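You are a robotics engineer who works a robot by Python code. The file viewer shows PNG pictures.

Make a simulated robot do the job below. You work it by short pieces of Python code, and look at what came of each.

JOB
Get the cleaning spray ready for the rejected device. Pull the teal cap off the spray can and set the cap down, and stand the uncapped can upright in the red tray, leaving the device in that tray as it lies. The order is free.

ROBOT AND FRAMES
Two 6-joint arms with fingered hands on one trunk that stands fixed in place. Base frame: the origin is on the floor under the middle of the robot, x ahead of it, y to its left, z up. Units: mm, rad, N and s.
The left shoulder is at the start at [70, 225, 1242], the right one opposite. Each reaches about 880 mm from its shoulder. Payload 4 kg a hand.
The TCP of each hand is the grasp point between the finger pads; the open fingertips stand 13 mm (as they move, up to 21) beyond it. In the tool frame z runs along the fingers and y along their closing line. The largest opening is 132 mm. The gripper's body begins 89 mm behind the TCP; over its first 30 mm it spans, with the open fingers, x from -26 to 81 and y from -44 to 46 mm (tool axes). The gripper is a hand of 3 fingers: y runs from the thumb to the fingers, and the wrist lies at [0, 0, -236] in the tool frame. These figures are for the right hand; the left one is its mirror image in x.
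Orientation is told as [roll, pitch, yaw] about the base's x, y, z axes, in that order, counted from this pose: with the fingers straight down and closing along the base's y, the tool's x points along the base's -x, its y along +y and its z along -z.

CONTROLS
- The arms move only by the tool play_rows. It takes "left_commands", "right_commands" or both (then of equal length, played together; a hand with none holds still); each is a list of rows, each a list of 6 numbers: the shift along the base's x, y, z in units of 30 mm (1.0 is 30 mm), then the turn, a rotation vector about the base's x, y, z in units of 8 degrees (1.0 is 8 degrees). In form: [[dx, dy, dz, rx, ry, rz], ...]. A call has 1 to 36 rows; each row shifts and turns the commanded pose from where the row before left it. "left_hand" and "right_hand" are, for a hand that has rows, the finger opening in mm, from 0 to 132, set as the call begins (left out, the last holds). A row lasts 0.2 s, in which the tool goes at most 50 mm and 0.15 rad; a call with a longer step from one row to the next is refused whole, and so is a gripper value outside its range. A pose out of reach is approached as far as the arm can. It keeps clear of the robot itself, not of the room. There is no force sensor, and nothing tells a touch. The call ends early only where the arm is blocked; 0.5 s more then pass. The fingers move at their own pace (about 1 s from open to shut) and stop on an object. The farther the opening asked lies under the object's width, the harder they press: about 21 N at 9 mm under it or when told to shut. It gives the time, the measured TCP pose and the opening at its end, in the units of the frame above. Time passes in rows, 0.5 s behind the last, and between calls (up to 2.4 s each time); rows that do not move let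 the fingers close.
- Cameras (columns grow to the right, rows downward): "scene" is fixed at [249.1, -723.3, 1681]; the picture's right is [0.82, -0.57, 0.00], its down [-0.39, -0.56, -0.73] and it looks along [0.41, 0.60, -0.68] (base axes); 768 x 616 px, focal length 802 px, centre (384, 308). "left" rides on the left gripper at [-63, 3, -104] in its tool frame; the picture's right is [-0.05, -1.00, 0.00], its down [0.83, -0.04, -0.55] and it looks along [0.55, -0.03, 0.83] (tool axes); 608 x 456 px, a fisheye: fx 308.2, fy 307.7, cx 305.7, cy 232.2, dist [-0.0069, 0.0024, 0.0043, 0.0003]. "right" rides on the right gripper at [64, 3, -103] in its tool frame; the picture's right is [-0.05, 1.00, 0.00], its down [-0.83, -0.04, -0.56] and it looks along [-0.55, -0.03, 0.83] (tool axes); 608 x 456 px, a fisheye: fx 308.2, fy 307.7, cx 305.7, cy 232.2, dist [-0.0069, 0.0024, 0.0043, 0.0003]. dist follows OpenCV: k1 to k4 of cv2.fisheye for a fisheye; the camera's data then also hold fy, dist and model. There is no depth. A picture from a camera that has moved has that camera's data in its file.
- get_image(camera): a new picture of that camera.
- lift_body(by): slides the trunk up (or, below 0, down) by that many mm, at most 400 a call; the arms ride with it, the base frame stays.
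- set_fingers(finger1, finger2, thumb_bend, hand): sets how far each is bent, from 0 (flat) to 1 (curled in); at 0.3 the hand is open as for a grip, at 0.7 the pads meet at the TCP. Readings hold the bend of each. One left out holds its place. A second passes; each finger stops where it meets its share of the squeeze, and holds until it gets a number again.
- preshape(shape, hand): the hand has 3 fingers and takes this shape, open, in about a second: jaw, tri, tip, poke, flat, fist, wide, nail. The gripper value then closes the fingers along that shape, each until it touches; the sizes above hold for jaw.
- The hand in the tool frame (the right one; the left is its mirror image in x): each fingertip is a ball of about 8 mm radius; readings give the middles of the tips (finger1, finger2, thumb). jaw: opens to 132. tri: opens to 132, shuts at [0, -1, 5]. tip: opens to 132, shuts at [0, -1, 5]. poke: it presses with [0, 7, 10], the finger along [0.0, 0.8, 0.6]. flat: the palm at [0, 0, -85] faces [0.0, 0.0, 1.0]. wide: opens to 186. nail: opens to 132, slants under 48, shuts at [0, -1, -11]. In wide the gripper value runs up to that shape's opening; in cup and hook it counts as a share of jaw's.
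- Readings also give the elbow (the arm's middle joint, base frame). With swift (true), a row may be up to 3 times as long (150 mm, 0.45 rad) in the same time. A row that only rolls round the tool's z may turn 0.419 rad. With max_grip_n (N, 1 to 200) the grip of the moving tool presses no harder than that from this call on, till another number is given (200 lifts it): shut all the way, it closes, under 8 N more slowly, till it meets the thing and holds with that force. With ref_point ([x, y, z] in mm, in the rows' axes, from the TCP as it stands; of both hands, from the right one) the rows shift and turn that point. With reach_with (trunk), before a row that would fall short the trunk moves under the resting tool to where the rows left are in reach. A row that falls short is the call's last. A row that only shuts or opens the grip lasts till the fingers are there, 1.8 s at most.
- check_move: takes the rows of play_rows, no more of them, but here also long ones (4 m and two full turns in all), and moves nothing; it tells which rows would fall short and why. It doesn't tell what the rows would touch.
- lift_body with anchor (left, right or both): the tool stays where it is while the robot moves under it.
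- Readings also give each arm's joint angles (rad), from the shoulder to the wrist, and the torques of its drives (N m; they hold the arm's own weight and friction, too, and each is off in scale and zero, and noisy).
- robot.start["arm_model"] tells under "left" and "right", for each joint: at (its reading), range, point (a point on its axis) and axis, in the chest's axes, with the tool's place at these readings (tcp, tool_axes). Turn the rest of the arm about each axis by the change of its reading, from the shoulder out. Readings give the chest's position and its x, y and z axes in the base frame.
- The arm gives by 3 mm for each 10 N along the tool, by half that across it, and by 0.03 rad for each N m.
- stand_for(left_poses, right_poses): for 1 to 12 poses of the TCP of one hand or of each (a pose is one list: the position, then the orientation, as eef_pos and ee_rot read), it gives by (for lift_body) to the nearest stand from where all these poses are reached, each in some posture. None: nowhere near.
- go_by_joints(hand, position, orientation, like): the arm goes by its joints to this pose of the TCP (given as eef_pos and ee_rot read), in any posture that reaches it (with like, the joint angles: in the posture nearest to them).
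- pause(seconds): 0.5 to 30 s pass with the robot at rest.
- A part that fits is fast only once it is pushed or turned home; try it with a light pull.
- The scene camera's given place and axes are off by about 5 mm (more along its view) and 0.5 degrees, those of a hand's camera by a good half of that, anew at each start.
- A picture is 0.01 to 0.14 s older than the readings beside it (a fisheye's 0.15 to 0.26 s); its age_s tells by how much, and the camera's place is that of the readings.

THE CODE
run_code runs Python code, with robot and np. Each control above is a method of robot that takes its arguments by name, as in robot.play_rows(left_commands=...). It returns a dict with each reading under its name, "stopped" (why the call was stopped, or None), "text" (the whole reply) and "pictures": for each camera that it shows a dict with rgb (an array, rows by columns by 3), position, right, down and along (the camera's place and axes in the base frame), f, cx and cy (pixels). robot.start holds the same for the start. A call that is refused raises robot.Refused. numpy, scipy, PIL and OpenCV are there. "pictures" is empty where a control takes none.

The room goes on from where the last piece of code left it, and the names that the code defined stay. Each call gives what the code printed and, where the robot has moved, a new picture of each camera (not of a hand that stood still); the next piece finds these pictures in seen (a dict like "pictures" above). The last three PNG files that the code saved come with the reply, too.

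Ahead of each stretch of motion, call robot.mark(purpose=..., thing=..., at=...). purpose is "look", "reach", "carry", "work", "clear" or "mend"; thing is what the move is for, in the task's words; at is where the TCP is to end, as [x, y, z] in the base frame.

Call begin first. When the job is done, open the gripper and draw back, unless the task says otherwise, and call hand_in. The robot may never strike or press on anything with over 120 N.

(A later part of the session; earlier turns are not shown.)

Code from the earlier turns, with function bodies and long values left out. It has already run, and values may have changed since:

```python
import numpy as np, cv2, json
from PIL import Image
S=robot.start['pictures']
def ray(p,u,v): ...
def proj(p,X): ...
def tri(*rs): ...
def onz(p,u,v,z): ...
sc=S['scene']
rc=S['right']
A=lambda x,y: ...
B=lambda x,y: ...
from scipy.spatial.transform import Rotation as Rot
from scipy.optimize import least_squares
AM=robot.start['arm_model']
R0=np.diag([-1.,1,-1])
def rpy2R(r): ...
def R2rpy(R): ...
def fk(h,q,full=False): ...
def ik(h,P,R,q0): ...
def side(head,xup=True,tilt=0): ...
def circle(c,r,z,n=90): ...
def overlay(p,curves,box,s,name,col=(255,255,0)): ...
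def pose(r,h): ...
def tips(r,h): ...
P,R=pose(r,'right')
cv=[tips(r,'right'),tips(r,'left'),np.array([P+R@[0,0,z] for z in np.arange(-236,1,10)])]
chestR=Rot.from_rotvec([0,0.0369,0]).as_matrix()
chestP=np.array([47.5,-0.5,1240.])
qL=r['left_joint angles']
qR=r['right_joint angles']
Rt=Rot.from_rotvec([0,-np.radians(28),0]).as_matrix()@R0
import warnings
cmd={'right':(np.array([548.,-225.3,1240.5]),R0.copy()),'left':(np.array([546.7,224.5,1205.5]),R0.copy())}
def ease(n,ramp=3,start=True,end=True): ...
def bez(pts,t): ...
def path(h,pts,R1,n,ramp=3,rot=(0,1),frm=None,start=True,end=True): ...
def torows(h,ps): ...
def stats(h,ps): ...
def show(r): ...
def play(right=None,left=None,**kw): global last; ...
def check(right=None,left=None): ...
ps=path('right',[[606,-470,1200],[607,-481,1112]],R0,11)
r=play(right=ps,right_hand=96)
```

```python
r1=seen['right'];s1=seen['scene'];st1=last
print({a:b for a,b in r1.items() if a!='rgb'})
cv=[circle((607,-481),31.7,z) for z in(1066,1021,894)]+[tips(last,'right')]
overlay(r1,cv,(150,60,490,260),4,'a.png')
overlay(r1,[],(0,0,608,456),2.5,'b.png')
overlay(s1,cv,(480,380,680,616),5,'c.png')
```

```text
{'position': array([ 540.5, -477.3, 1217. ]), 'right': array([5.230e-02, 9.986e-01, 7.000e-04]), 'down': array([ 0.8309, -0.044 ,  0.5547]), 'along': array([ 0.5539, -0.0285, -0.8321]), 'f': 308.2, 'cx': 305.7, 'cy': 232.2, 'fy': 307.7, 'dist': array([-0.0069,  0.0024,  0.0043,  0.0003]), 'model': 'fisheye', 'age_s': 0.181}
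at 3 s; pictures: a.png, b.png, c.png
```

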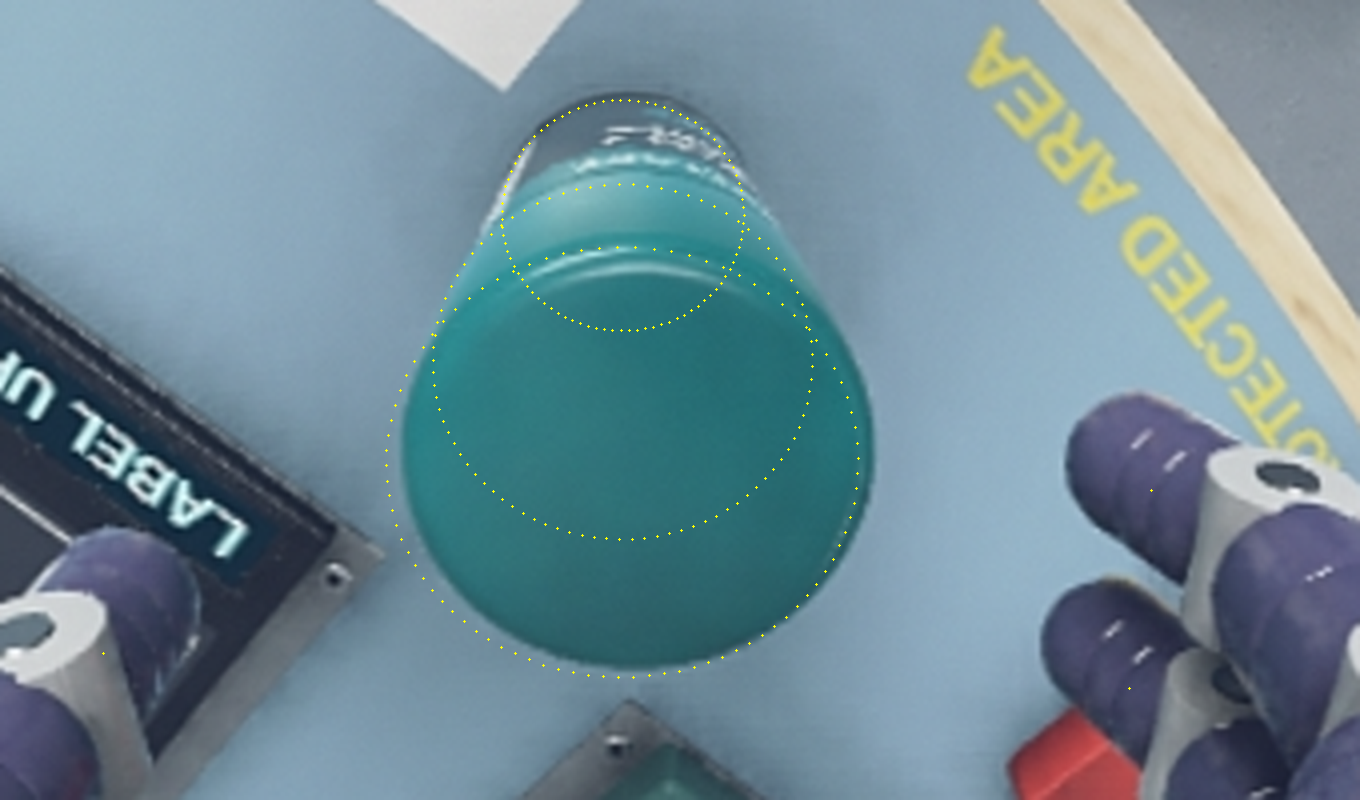

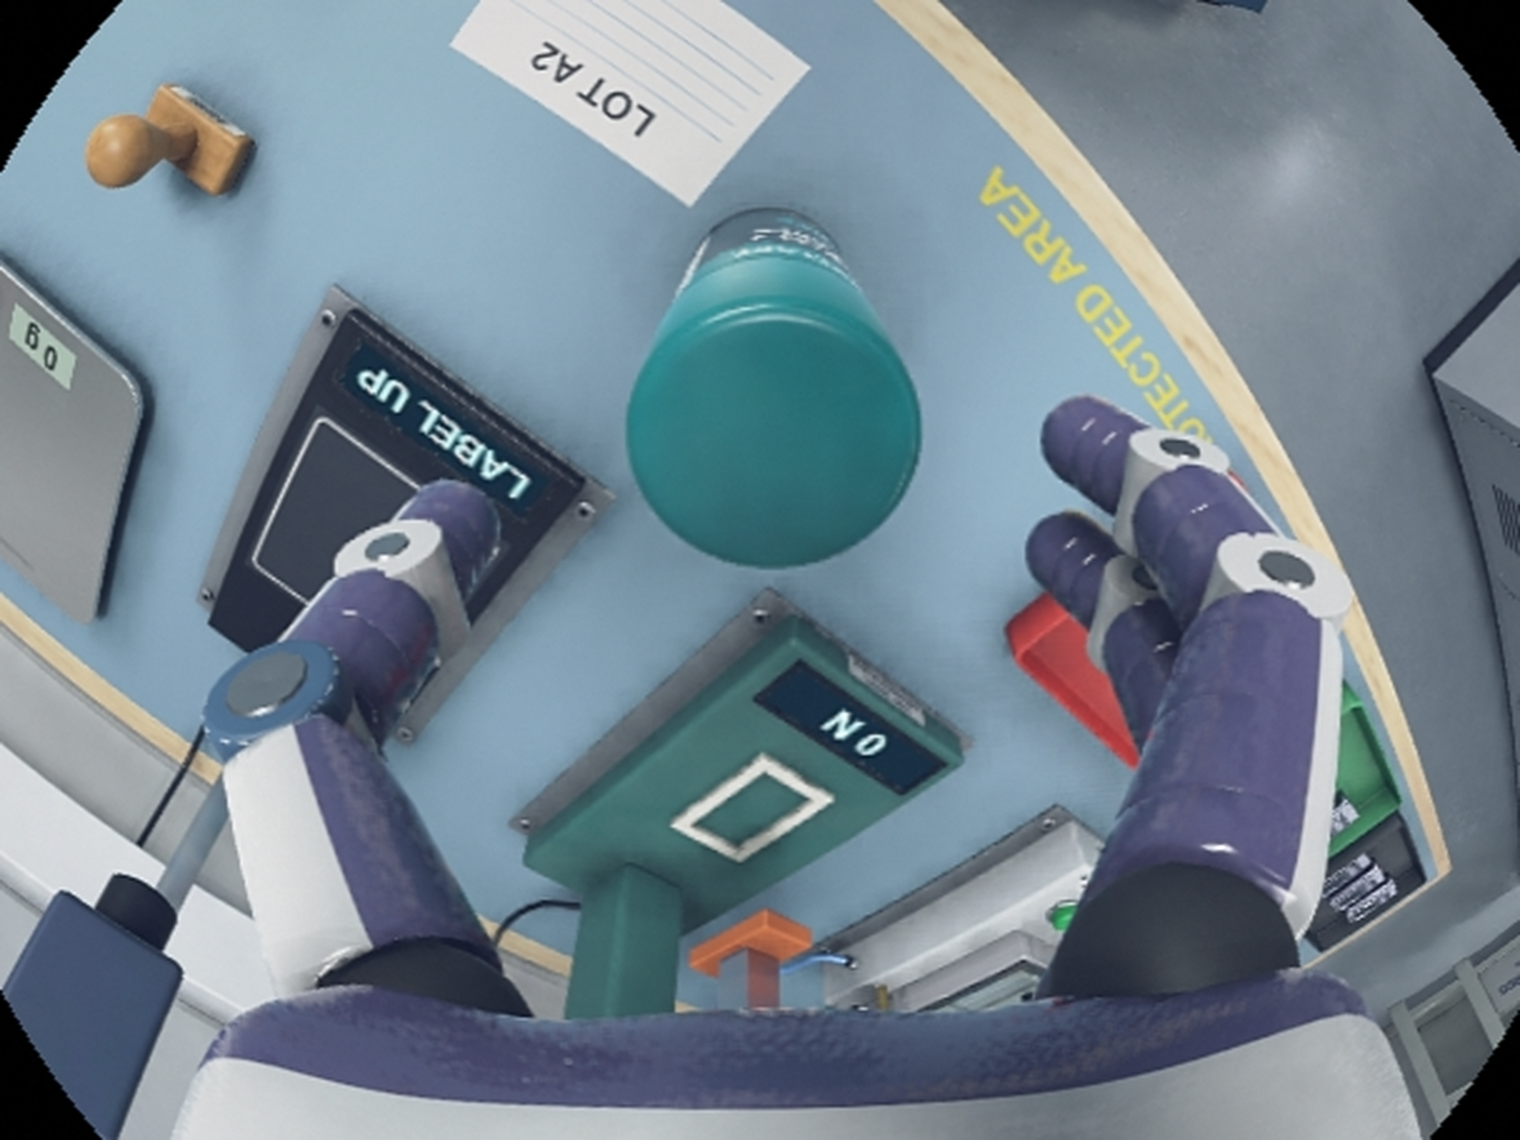

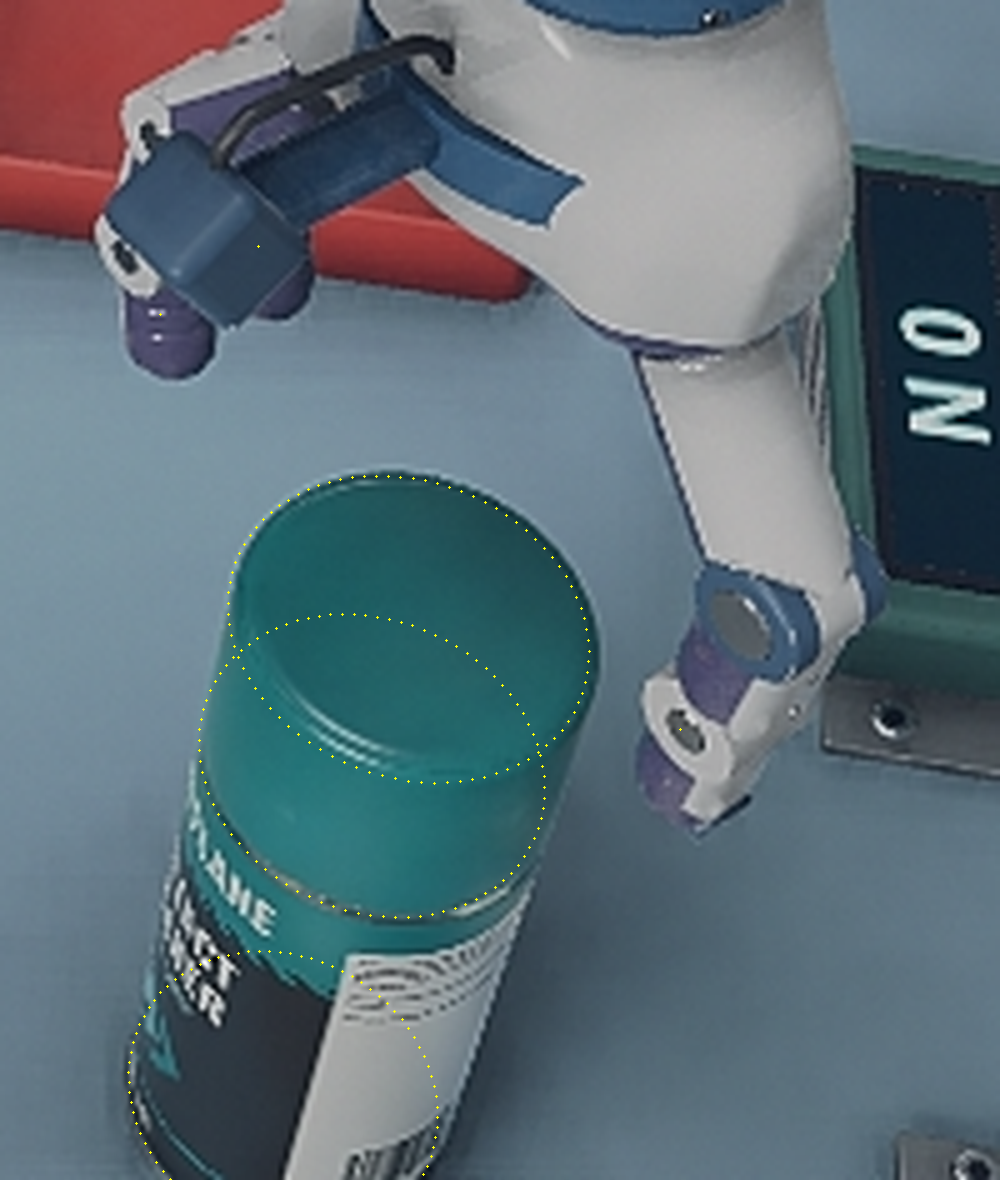

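```python
C=lambda x,y:((x+.5)/2.5-.5,(y+.5)/2.5-.5)
feat={'on':[(0,A(775,729)),(1,B(594,716)),(2,C(761,614))],
'bk1':[(0,A(822,1000)),(1,B(436,622)),(2,C(584,511))],
'wh':[(0,A(738,210)),(1,B(978,965)),(2,C(1049,823))],
'bk2':[(1,B(228,462)),(2,C(328,318))],
'bk3':[(1,B(163,702)),(2,C(206,595))],
'p1':[(1,B(467,357)),(2,C(691,207))],
'p2':[(1,B(283,234)),(2,C(450,45))],
'p3':[(1,B(537,221)),(2,C(811,68))],
'Afoot':[(0,A(122,823)),(1,B(697,285)),(2,C(999,168))],
'Aapex':[(0,A(172,808)),(1,B(697,318)),(2,C(982,198))],
'tNL':[(0,A(199,385)),(1,B(1010,556))],
'tNR':[(0,A(560,442)),(1,B(828,754)),(2,C(1012,633))],
'tFR':[(0,A(566,110)),(1,B(1106,942))],
'tFL':[(0,A(246,70)),(1,B(1295,793))],
'dev':[(0,A(394,146)),(1,B(1160,832))],
'btn':[(0,A(818,68)),(2,C(1064,914))],
}
def adj(p,x):
    M=np.c_[p['right'],p['down'],p['along']];M2=M@Rot.from_rotvec(x[3:]).as_matrix()
    q=dict(p);q['position']=p['position']+M@x[:3];q['right'],q['down'],q['along']=M2.T;return q
cams=[sc,rc,r1];keys=list(feat)
X0=np.array([tri(*[ray(cams[i],*uv) for i,uv in feat[k]])[0] for k in keys])
def res(x):
    cs=[adj(sc,x[:6]),adj(rc,x[6:12]),adj(r1,x[6:12])];X=x[12:].reshape(-1,3);o=[]
    for k,Xk in zip(keys,X):
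        for i,uv in feat[k]: o+=list((proj(cs[i],Xk)[0]-uv)/(0.5 if k[0] not in 'td' and k!='btn' else 1.2))
    o+=list(x[:3]/[4,4,6])+list(x[3:6]/.007)+list(x[6:9]/2.5)+list(x[9:12]/.004)
    zz=np.array([X[keys.index(k)][2] for k in('p1','p2','p3','Afoot','Aapex')]);o+=list((zz-zz.mean())/.5)
    zz=np.array([X[keys.index(k)][2] for k in('on','bk1','wh','bk2','bk3')]);o+=list((zz-zz.mean())/1)
    zz=np.array([X[keys.index(k)][2] for k in('tNL','tNR','tFR','tFL')]);o+=list((zz-zz.mean())/.5)
    return np.array(o)
s=least_squares(res,np.r_[np.zeros(12),X0.ravel()],x_scale=np.r_[[1,1,1,.002,.002,.002]*2,np.ones(X0.size)])
print(s.x[:12].round(4),np.sqrt(np.mean(s.fun**2)))
XS=dict(zip(keys,s.x[12:].reshape(-1,3).round(1)));
for k in keys: print(k,XS[k])
dS,dR=s.x[:6],s.x[6:12]
print('cap',tri(ray(adj(sc,dS),*A(490,674)),ray(adj(rc,dR),60+293/8,110+700/8),ray(adj(r1,dR),150+638/4-.4,60+455/4-.4)))
```

```text
[-3.6450e-01 -1.1645e+00  7.6232e+00 -4.1000e-03 -1.2000e-03 -2.8000e-03
 -1.1650e+00 -1.3940e-01 -7.8610e-01 -2.9000e-03 -2.0000e-04 -3.2000e-03] 0.9100409283052983
on [ 771.3 -492.4  902.4]
bk1 [ 705.8 -572.2  902.9]
wh [ 960.4 -303.3  903. ]
bk2 [ 596.  -681.8  903. ]
bk3 [ 743.9 -832.2  902.9]
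p1 [ 571.1 -510.3  896.6]
p2 [ 486.9 -604.1  896.7]
p3 [ 515.1 -459.4  896.4]
Afoot [ 555.2 -385.2  896.8]
Aapex [ 570.7 -390.9  896.7]
tNL [ 687.5 -258.7  919.3]
tNR [ 785.5 -361.8  919.1]
tFR [ 927.6 -225.2  919.2]
tFL [ 824.2 -124.   919.3]
dev [ 851.5 -194.7  913.8]
btn [1010.7 -290.2  951.3]
cap (array([ 606. , -480.1, 1065.7]), [1.0, 0.9, 1.8])
at 3 s; pictures: none, as the robot has not moved
```

```python
robot.mark(purpose='reach',thing='teal cap of the spray can',at=[606,-480,1056])
ps=path('right',[[608,-480.5,1055.5]],None,4,ramp=2)
r=play(right=ps)
r=play(right=[cmd['right']],right_hand=0)
```

```text
t 4.6 stopped None
left [546.8, 226.3, 1204.0] [-0.001, 0.003, 0.001] w 131.9 tips [[-11.5, 74.1, 5.0], [11.8, 73.5, 5.5], [-0.2, -75.0, 3.7]] q [2.782, 0.002, 0.0, 1.567, -0.002, -1.199, 1.571] tq [12.64, -0.03, 0.72, -5.61, 0.09, 0.05, 0.1]
   err [ 0.1  1.8 -1.5] [-0.1  0.2  0.1]
right [605.4, -480.5, 1056.8] [0.001, 0.004, 0.0] w 95.5 tips [[12.5, 55.1, 6.3], [-11.8, 56.2, 5.5], [0.3, -57.5, 3.4]] q [2.321, 0.55, 0.0, 1.121, -0.394, -1.138, -1.824] tq [16.11, -6.23, 0.86, -6.07, 0.05, 0.1, 0.06]
   err [-2.6  0.   1.3] [ 0.1  0.2 -0. ]
t 7.3 stopped None
left [546.9, 226.4, 1203.9] [-0.001, 0.003, 0.001] w 131.9 tips [[-11.5, 74.1, 5.0], [11.8, 73.5, 5.5], [-0.2, -75.0, 3.7]] q [2.782, 0.002, 0.0, 1.567, -0.002, -1.199, 1.571] tq [12.82, 0.35, 1.08, -5.33, 0.05, 0.06, 0.04]
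   err [ 0.2  1.9 -1.6] [-0.1  0.2  0.1]
right [605.6, -480.2, 1057.0] [0.001, 0.002, 0.0] w 56.8 tips [[12.3, 32.3, 4.7], [-12.4, 33.2, 5.1], [0.4, -41.2, 4.7]] q [2.321, 0.55, 0.0, 1.121, -0.394, -1.138, -1.824] tq [15.76, -6.36, 0.76, -7.02, -0.01, 0.06, 0.02]
   err [-2.4  0.3  1.5] [ 0.1  0.1 -0. ]
at 7 s; pictures: scene, right
```

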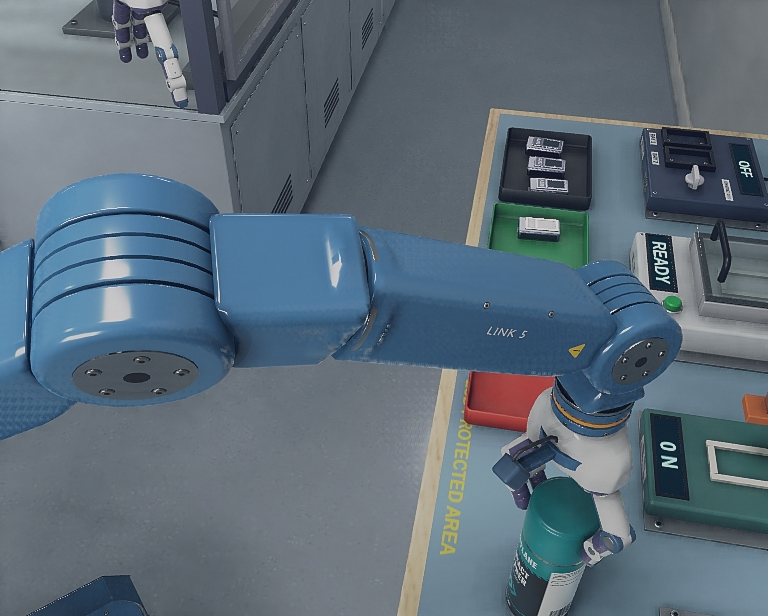

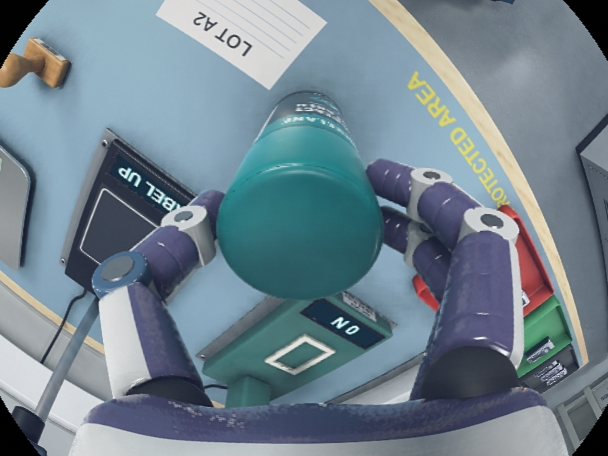

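```python
r2=adj(seen['right'],dR);s2=adj(seen['scene'],dS)
cv=[circle((606,-480),31.7,z) for z in(1065,1022,897)]+[tips(last,'right')]
overlay(r2,cv,(150,60,490,320),4,'a.png')
overlay(s2,cv,(480,420,680,616),5,'c.png')
```

```text
at 7 s; pictures: a.png, c.png
```

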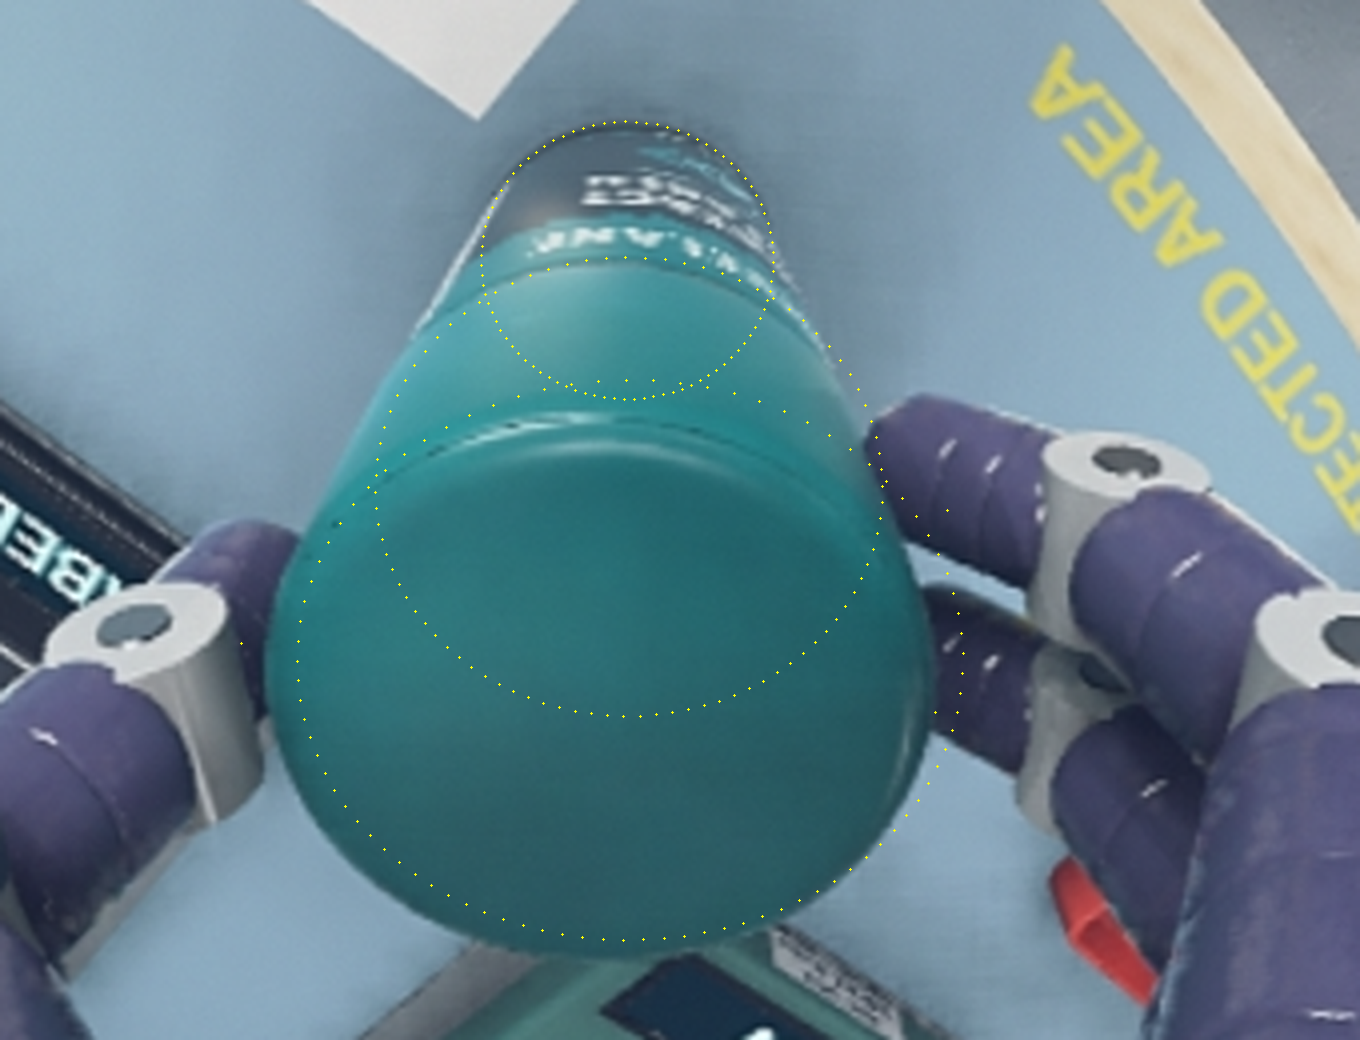

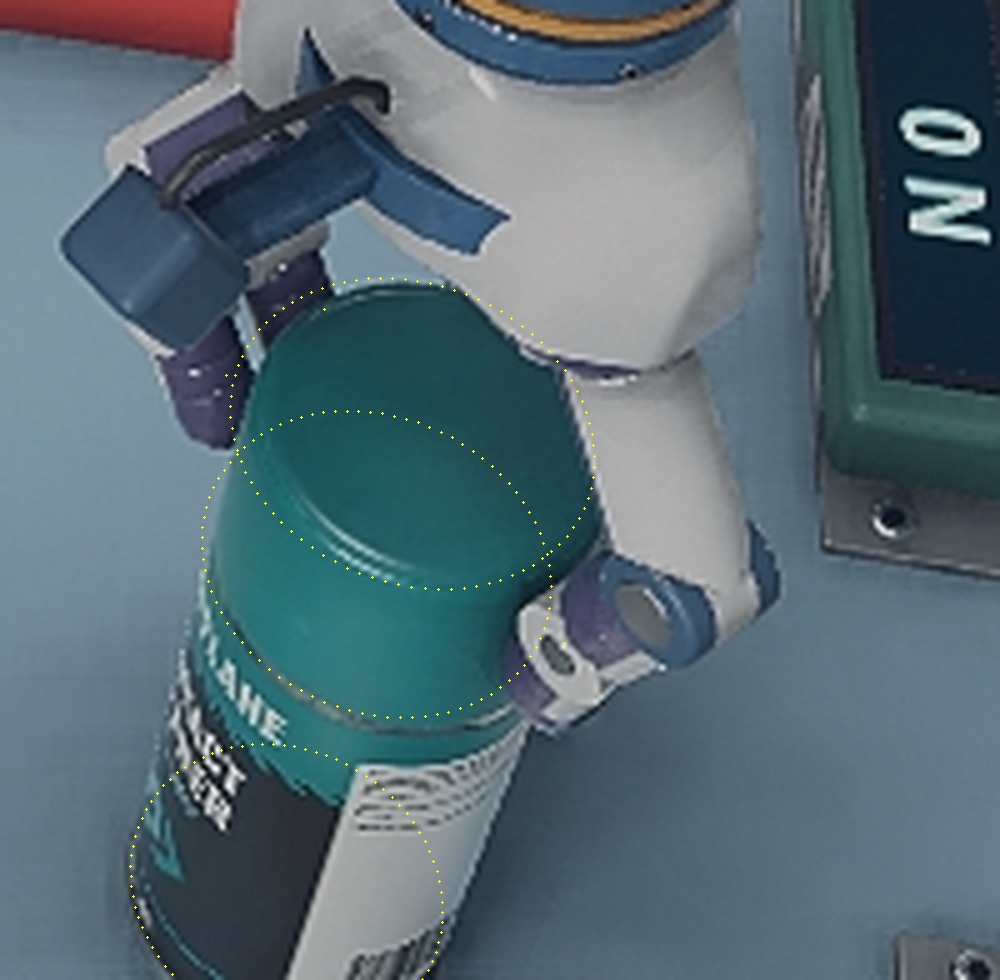

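```python
robot.mark(purpose='carry',thing='spray can, by its teal cap',at=[606,-480,1100])
ps=path('right',[[608,-480.5,1100]],None,4,ramp=2)
r=play(right=ps)
```

```text
t 8.7 stopped None
left [547.2, 224.9, 1204.7] [-0.001, 0.003, 0.001] w 131.9 tips [[-11.5, 74.1, 5.0], [11.8, 73.5, 5.5], [-0.2, -75.0, 3.7]] q [2.782, 0.002, 0.0, 1.567, -0.002, -1.199, 1.571] tq [13.06, 0.12, 0.65, -5.64, 0.07, 0.07, 0.12]
   err [ 0.5  0.4 -0.8] [-0.1  0.2  0.1]
right [605.6, -479.7, 1100.9] [0.001, 0.004, 0.0] w 56.8 tips [[12.3, 32.3, 4.7], [-12.4, 33.2, 5.1], [0.4, -41.2, 4.7]] q [2.382, 0.536, 0.0, 1.079, -0.394, -1.237, -1.829] tq [16.69, -7.78, 0.86, -7.28, 0.06, 0.04, 0.03]
   err [-2.4  0.8  0.9] [ 0.1  0.2 -0. ]
at 9 s; pictures: scene, right
```

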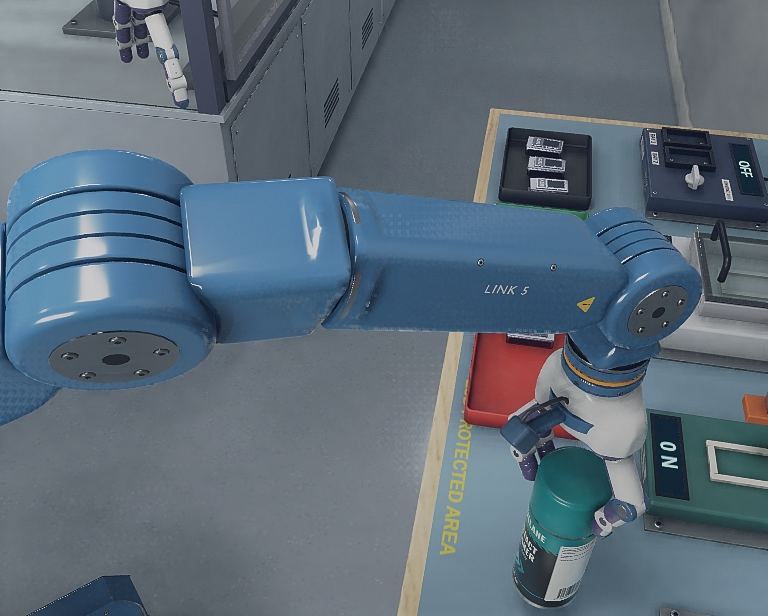

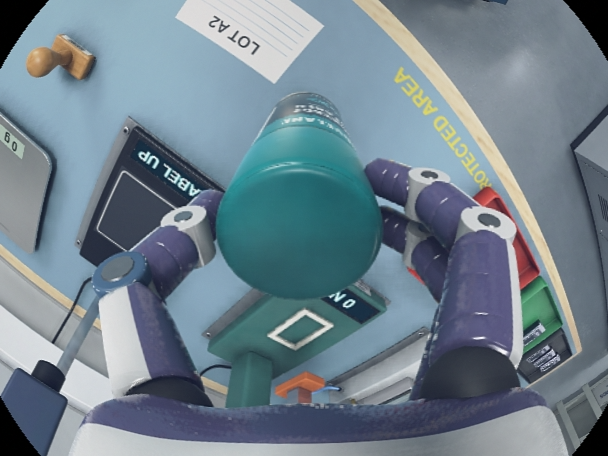

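```python
r3=adj(seen['right'],dR);s3=adj(seen['scene'],dS)
def cyl(c,ax,rad,hs,n=90):
    ax=np.array(ax,float)/np.linalg.norm(ax);u=np.cross([0,1,0],ax);u/=np.linalg.norm(u);v=np.cross(ax,u);a=np.linspace(0,2*np.pi,n)[:,None]
    return [np.array(c)+ax*h+rad*(np.cos(a)*u+np.sin(a)*v) for h in hs]
P,R=pose(last,'right')
cv=cyl([607,-481.5,941],[0,-0.01,1],31.7,[0,124,166])
overlay(s3,cv,(480,420,680,616),5,'c.png')
Image.fromarray(np.hstack([r2['rgb'][70:320,200:420],r3['rgb'][70:320,200:420]])).resize((1320,750),Image.LANCZOS).save('a.png')
H=np.array([570.,-120.]);RL=side(-86,True)
psR=path('right',[[600,-420,1150],[572,-118,1150]],None,20,ramp=5)
Lpre=np.r_[H,1032]-RL[:,2]*85
psL=path('left',[[560,170,1050],Lpre],RL,20,ramp=3,rot=(0,.93))
check(right=psR,left=psL)
q=np.array(last['left_joint angles'])
for p,R_ in psL[::2]+[psL[-1],(np.r_[H,1032],RL)]:
    q,e=ik('left',p,R_,q);print(p.round(),q,e)
```

```text
(20, np.float64(25.4), np.float64(0.0))
(20, np.float64(20.0), np.float64(0.138))
every row is in reach
left fingertips at the last pose, as now bent (base frame): [[489.0, -45.0, 1020.0], [489.0, -45.0, 1044.0], [637.0, -33.0, 1032.0]]
right fingertips at the last pose, as now bent (base frame): [[557.0, -86.0, 1146.0], [581.0, -84.0, 1146.0], [569.0, -159.0, 1147.0]]
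[ 547.  223. 1202.] [ 2.771  0.006  0.     1.557  0.009 -1.209  1.579] 0.0
[ 549.  215. 1181.] [ 2.684  0.045  0.     1.502  0.075 -1.263  1.634] 0.0
[ 552.  195. 1146.] [ 2.54   0.101  0.     1.42   0.213 -1.337  1.722] 0.0
[ 555.  170. 1115.] [ 2.405  0.141  0.     1.361  0.378 -1.389  1.8  ] 0.0
[ 557.  140. 1089.] [ 2.283  0.163  0.     1.335  0.57  -1.42   1.865] 0.0
[ 559.  106. 1069.] [ 2.178  0.167  0.     1.347  0.787 -1.435  1.912] 0.0
[ 561.   69. 1053.] [ 2.088  0.147  0.     1.394  1.03  -1.445  1.934] 0.0
[ 562.   31. 1042.] [ 2.01   0.098  0.     1.467  1.304 -1.473  1.933] 0.0
[ 563.   -9. 1035.] [ 1.941  0.008  0.     1.551  1.611 -1.539  1.929] 0.0
[ 564.  -32. 1032.] [ 1.928 -0.057  0.     1.55   1.693 -1.545  1.931] 0.0
[ 564.  -35. 1032.] [ 1.927 -0.067  0.     1.548  1.703 -1.545  1.932] 0.0
[ 570. -120. 1032.] [ 1.911 -0.285  0.     1.465  1.918 -1.512  1.992] 0.0
at 9 s; pictures: scene, c.png, a.png
```

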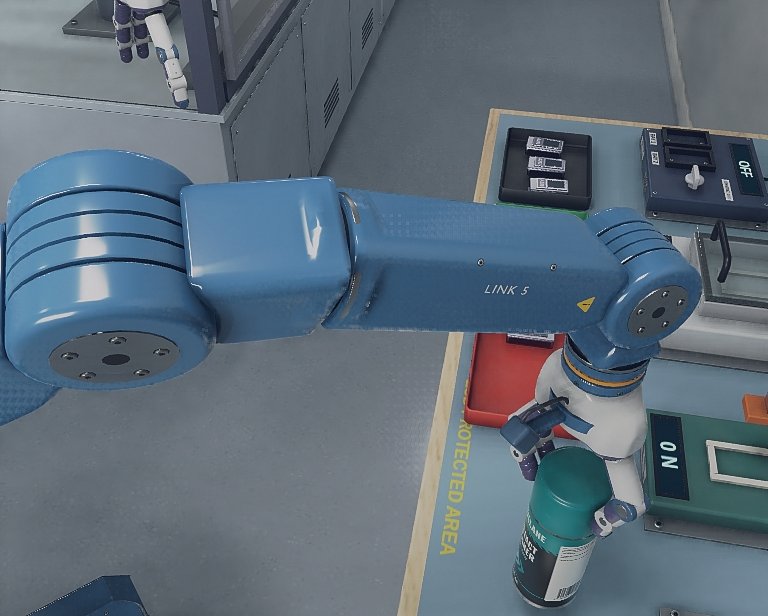

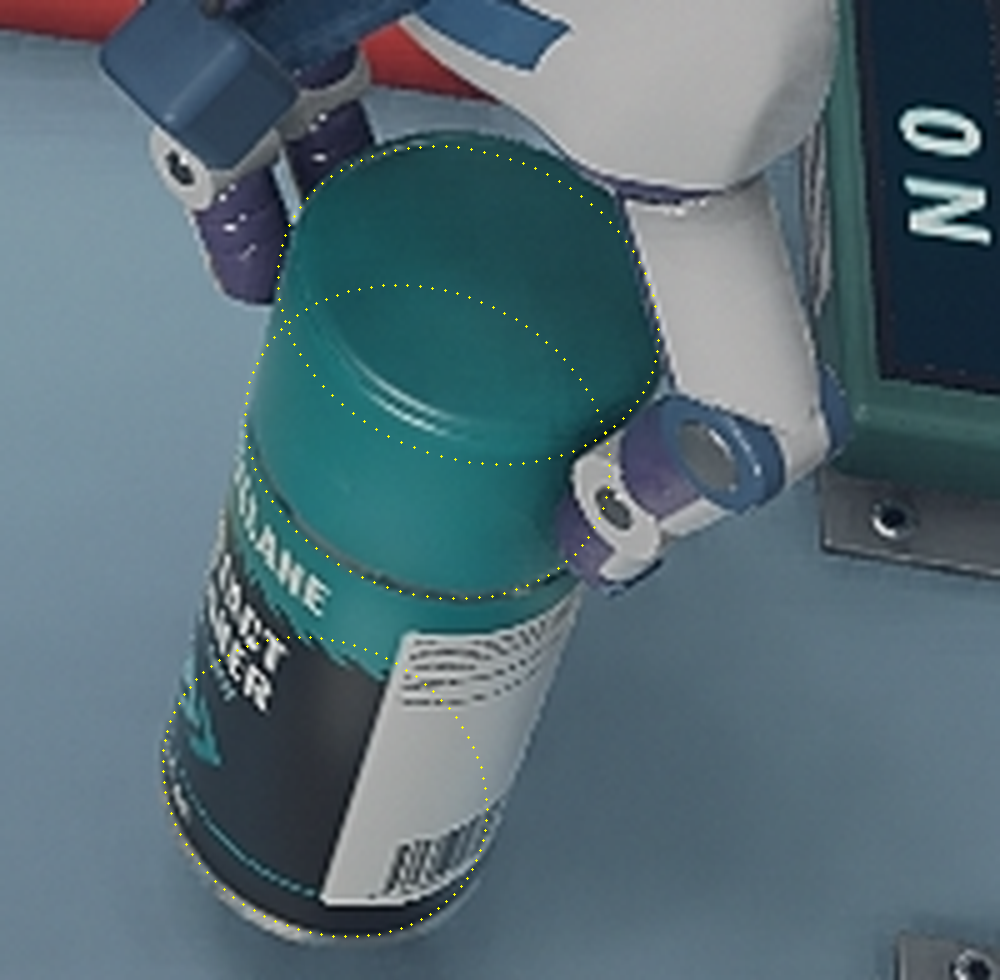

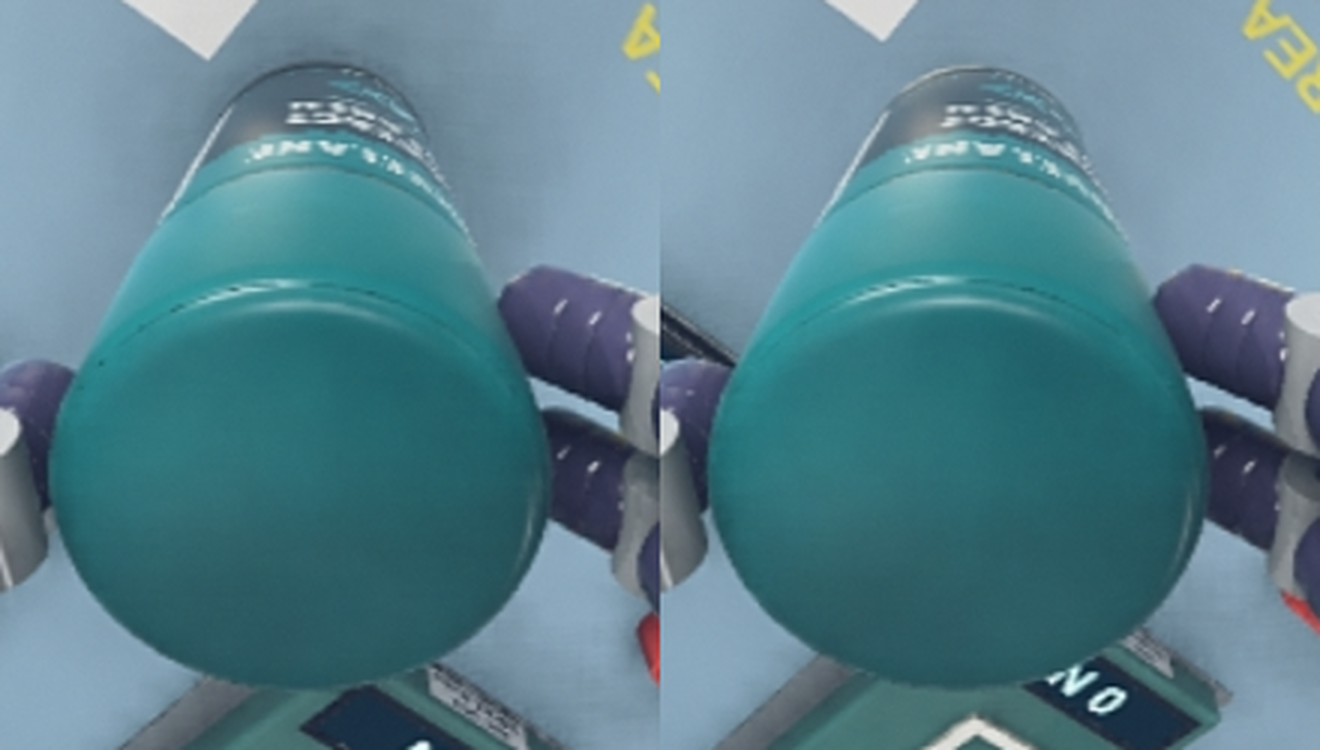

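```python
robot.mark(purpose='carry',thing='spray can, to the left hand that will hold it',at=[570,-118,1150])
r=play(right=psR,left=psL,left_hand=100)
```

```text
t 13.9 stopped None
left [562.2, -34.6, 1031.5] [-0.691, 1.567, 0.949] w 98.8 tips [[-12.0, 57.5, 5.3], [12.9, 58.5, 5.8], [0.1, -58.7, 3.9]] q [1.929, -0.066, 0.0, 1.555, 1.7, -1.545, 1.923] tq [17.77, 1.21, 0.9, -2.63, 0.36, -0.78, 0.11]
   err [-1.9  0.6 -0.5] [ 0.2 -0.1 -0. ]
right [567.4, -118.3, 1150.0] [-0.002, 0.002, 0.0] w 56.7 tips [[12.3, 32.3, 4.7], [-12.4, 33.2, 5.1], [0.4, -41.2, 4.7]] q [2.656, -0.291, 0.0, 1.504, 0.281, -1.131, -1.55] tq [15.27, 3.43, 0.88, -7.65, 0.07, 0.02, 0.04]
   err [-4.6 -0.3  0. ] [-0.1  0.1  0. ]
at 14 s; pictures: scene, right, left
```

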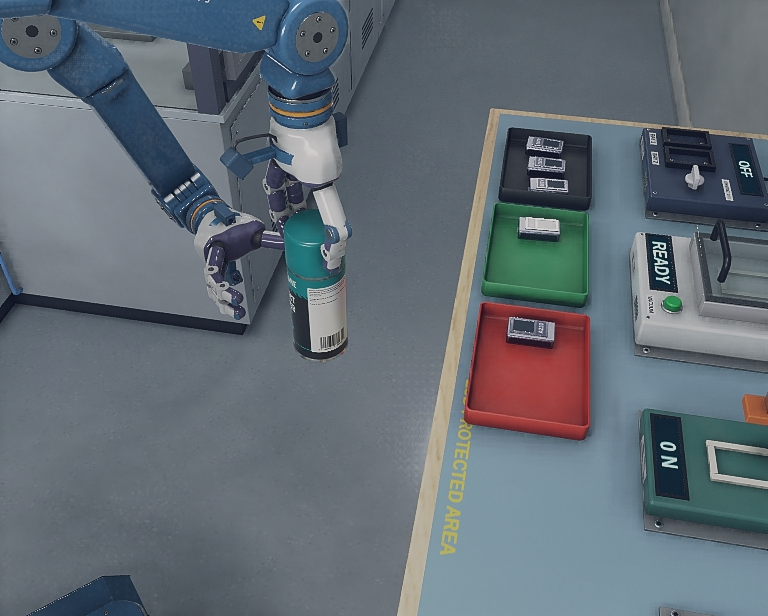

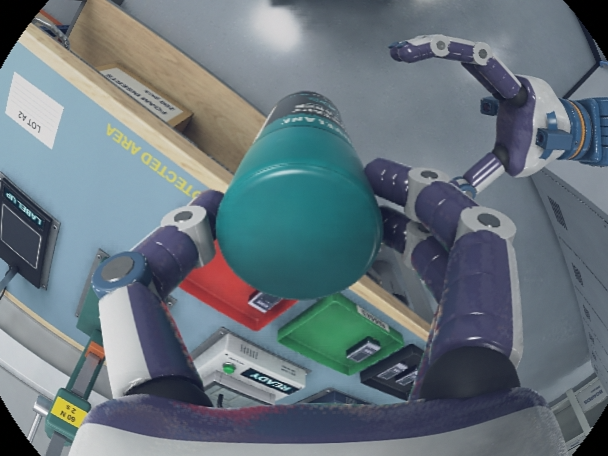

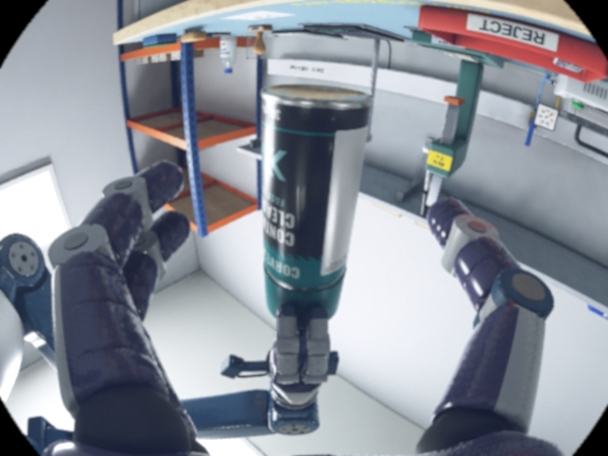

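```python
r4=adj(seen['right'],dR);s4=adj(seen['scene'],dS);l4=seen['left'];st4=last
cv=cyl([568.5,-120.5,989],[0,-0.01,1],31.7,[0,125,169])
overlay(s4,cv+[tips(last,'left'),tips(last,'right')],(180,140,400,380),4.5,'a.png')
overlay(l4,cv+[tips(last,'left'),tips(last,'right')],(140,60,480,400),3,'b.png',(255,0,0))
overlay(r4,cv+[tips(last,'left')],(200,20,560,310),3.5,'c.png')
```

```text
at 14 s; pictures: a.png, b.png, c.png
```

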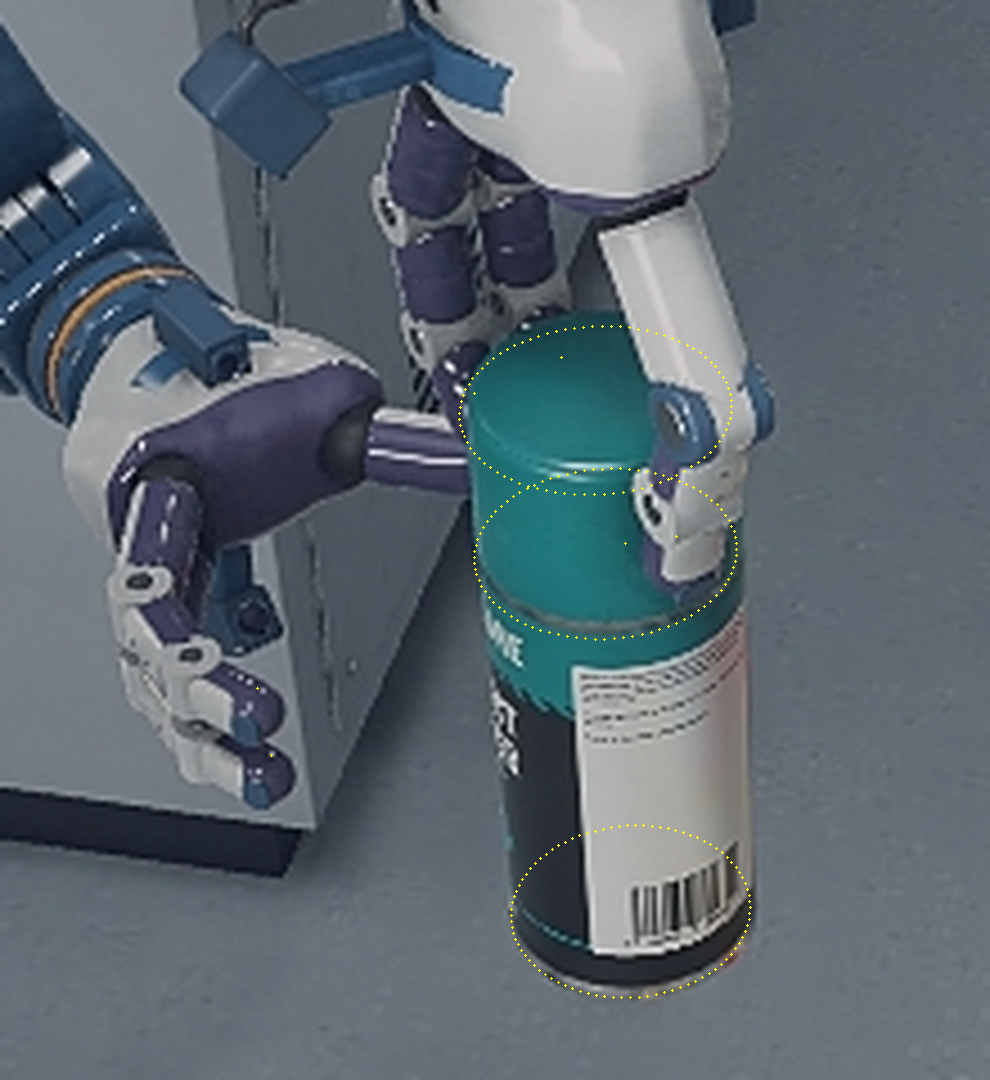

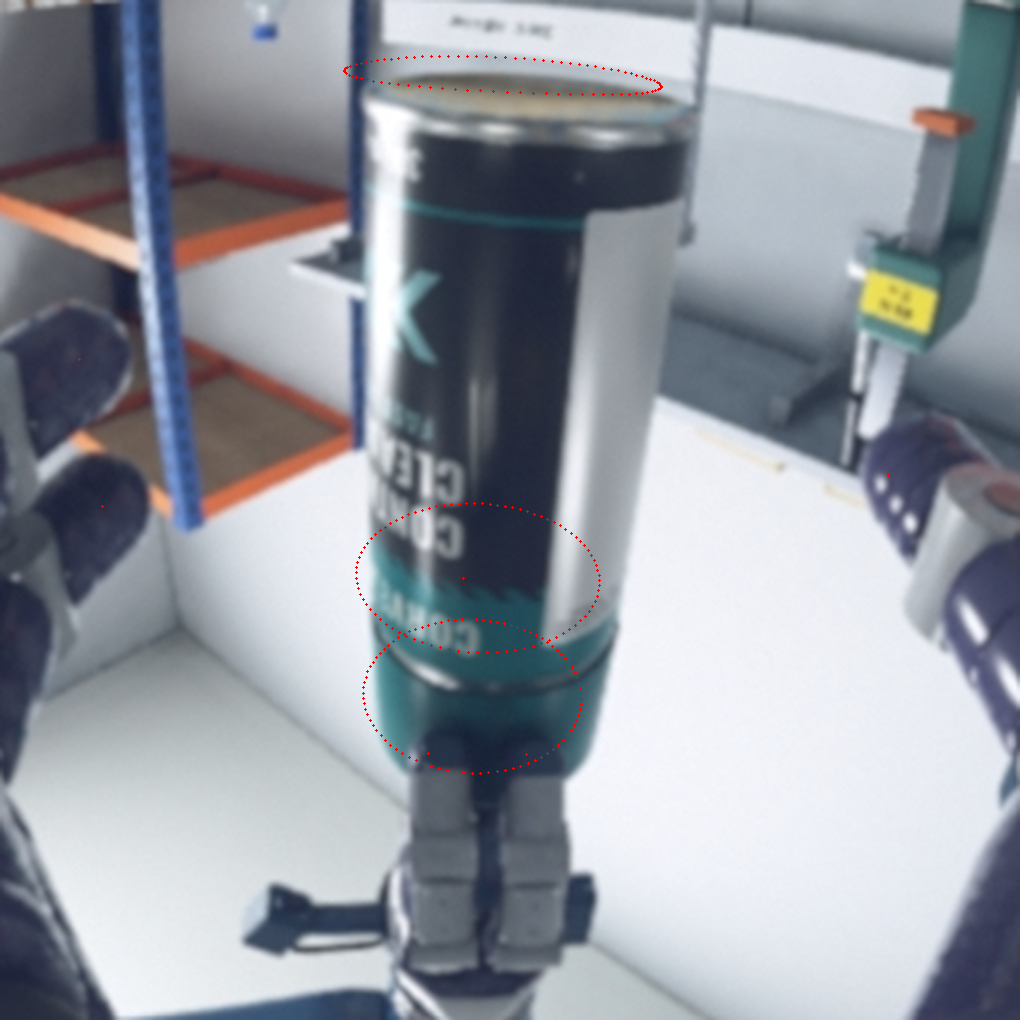

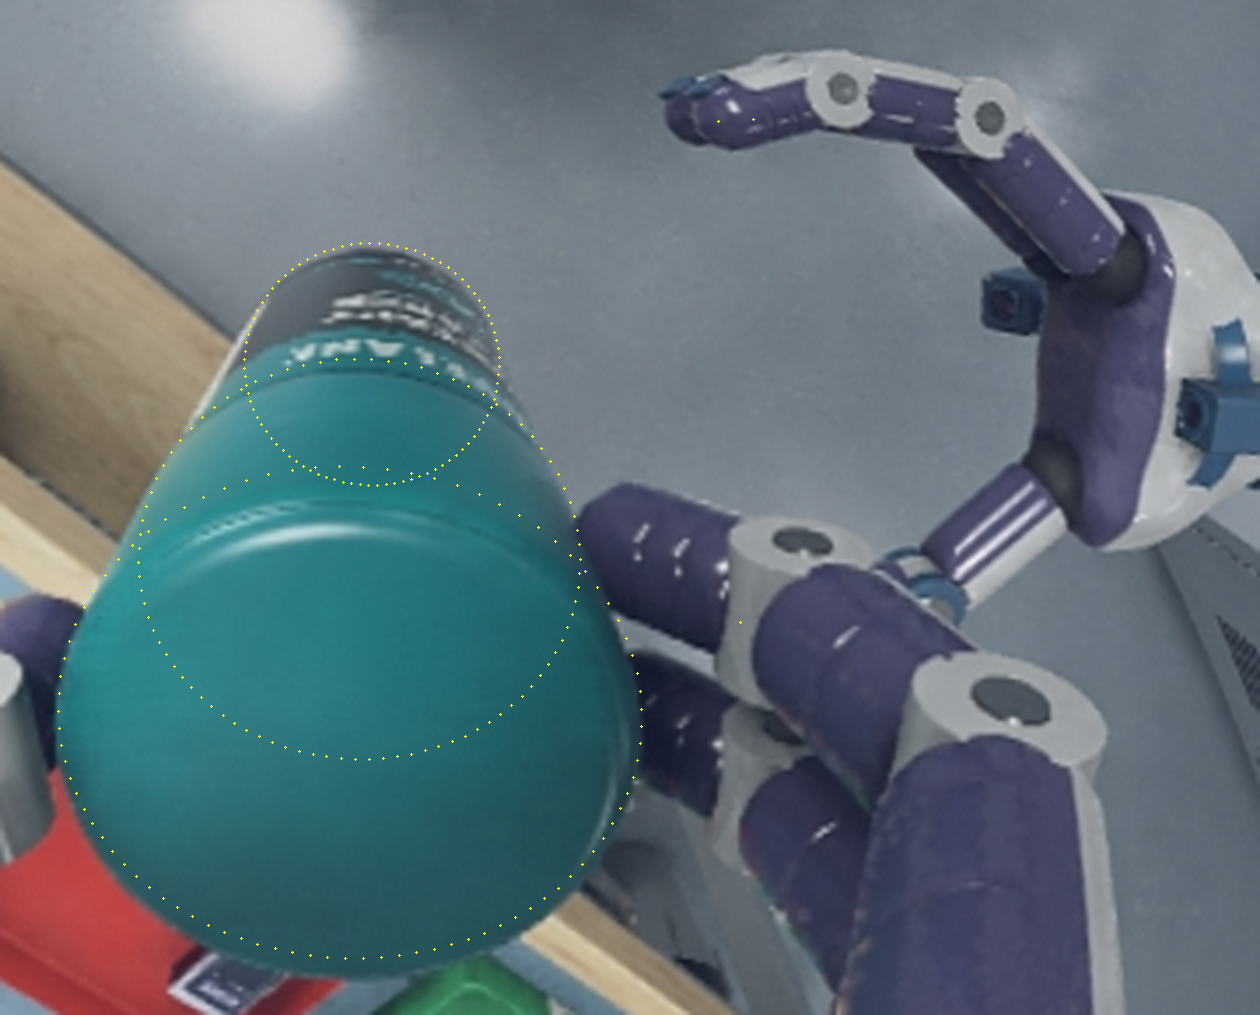

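```python
robot.mark(purpose='reach',thing='body of the spray can',at=[569,-118,1030])
ps=path('left',[[571.3,-118.5,1030.5]],None,6,ramp=2)
check(left=ps)
r=play(left=ps)
e=np.array(r['left_eef_pos'])-[568.8,-117.7,1030]
print(e)
if np.abs(e).max()<3.5 and not r['stopped']:
    r=play(left=[cmd['left']],left_hand=0)
```

```text
(6, np.float64(22.6), np.float64(0.0))
every row is in reach
left fingertips at the last pose, as now bent (base frame): [[512.0, -127.0, 1018.0], [512.0, -127.0, 1042.0], [629.0, -118.0, 1030.0]]
t 15.6 stopped None
left [569.1, -117.9, 1030.1] [-0.625, 1.569, 1.016] w 98.8 tips [[-12.0, 57.5, 5.3], [12.9, 58.5, 5.8], [0.1, -58.7, 3.9]] q [1.908, -0.281, 0.0, 1.464, 1.911, -1.511, 1.984] tq [17.43, 2.08, 0.35, -2.73, 0.38, -0.8, 0.11]
   err [-2.2  0.6 -0.4] [ 0.1 -0.1  0. ]
right [567.5, -118.3, 1149.9] [-0.002, 0.002, 0.0] w 56.7 tips [[12.3, 32.3, 4.7], [-12.4, 33.2, 5.1], [0.4, -41.2, 4.7]] q [2.656, -0.291, 0.0, 1.504, 0.281, -1.131, -1.55] tq [15.06, 4.38, 0.85, -7.46, 0.1, 0.06, 0.04]
   err [-4.5 -0.3 -0.1] [-0.1  0.1  0. ]
[ 0.3 -0.2  0.1]
t 17.8 stopped None
left [569.1, -117.8, 1030.3] [-0.511, 1.567, 1.128] w 58.9 tips [[-11.4, 33.5, 5.0], [11.8, 34.4, 5.3], [-0.2, -41.8, 4.3]] q [1.908, -0.281, 0.0, 1.464, 1.911, -1.51, 1.986] tq [17.02, 1.6, 0.89, -3.08, 0.44, -0.78, 0.08]
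   err [-2.2  0.7 -0.2] [ 0.2 -0.1 -0.1]
right [567.4, -118.2, 1150.0] [-0.001, 0.002, 0.001] w 56.7 tips [[12.3, 32.3, 4.7], [-12.4, 33.2, 5.1], [0.4, -41.2, 4.7]] q [2.656, -0.291, 0.0, 1.506, 0.283, -1.131, -1.552] tq [15.24, 4.26, 0.63, -7.28, -0.07, 0.06, 0.07]
   err [-4.6 -0.2  0. ] [-0.1  0.1  0.1]
at 18 s; pictures: scene, left
```

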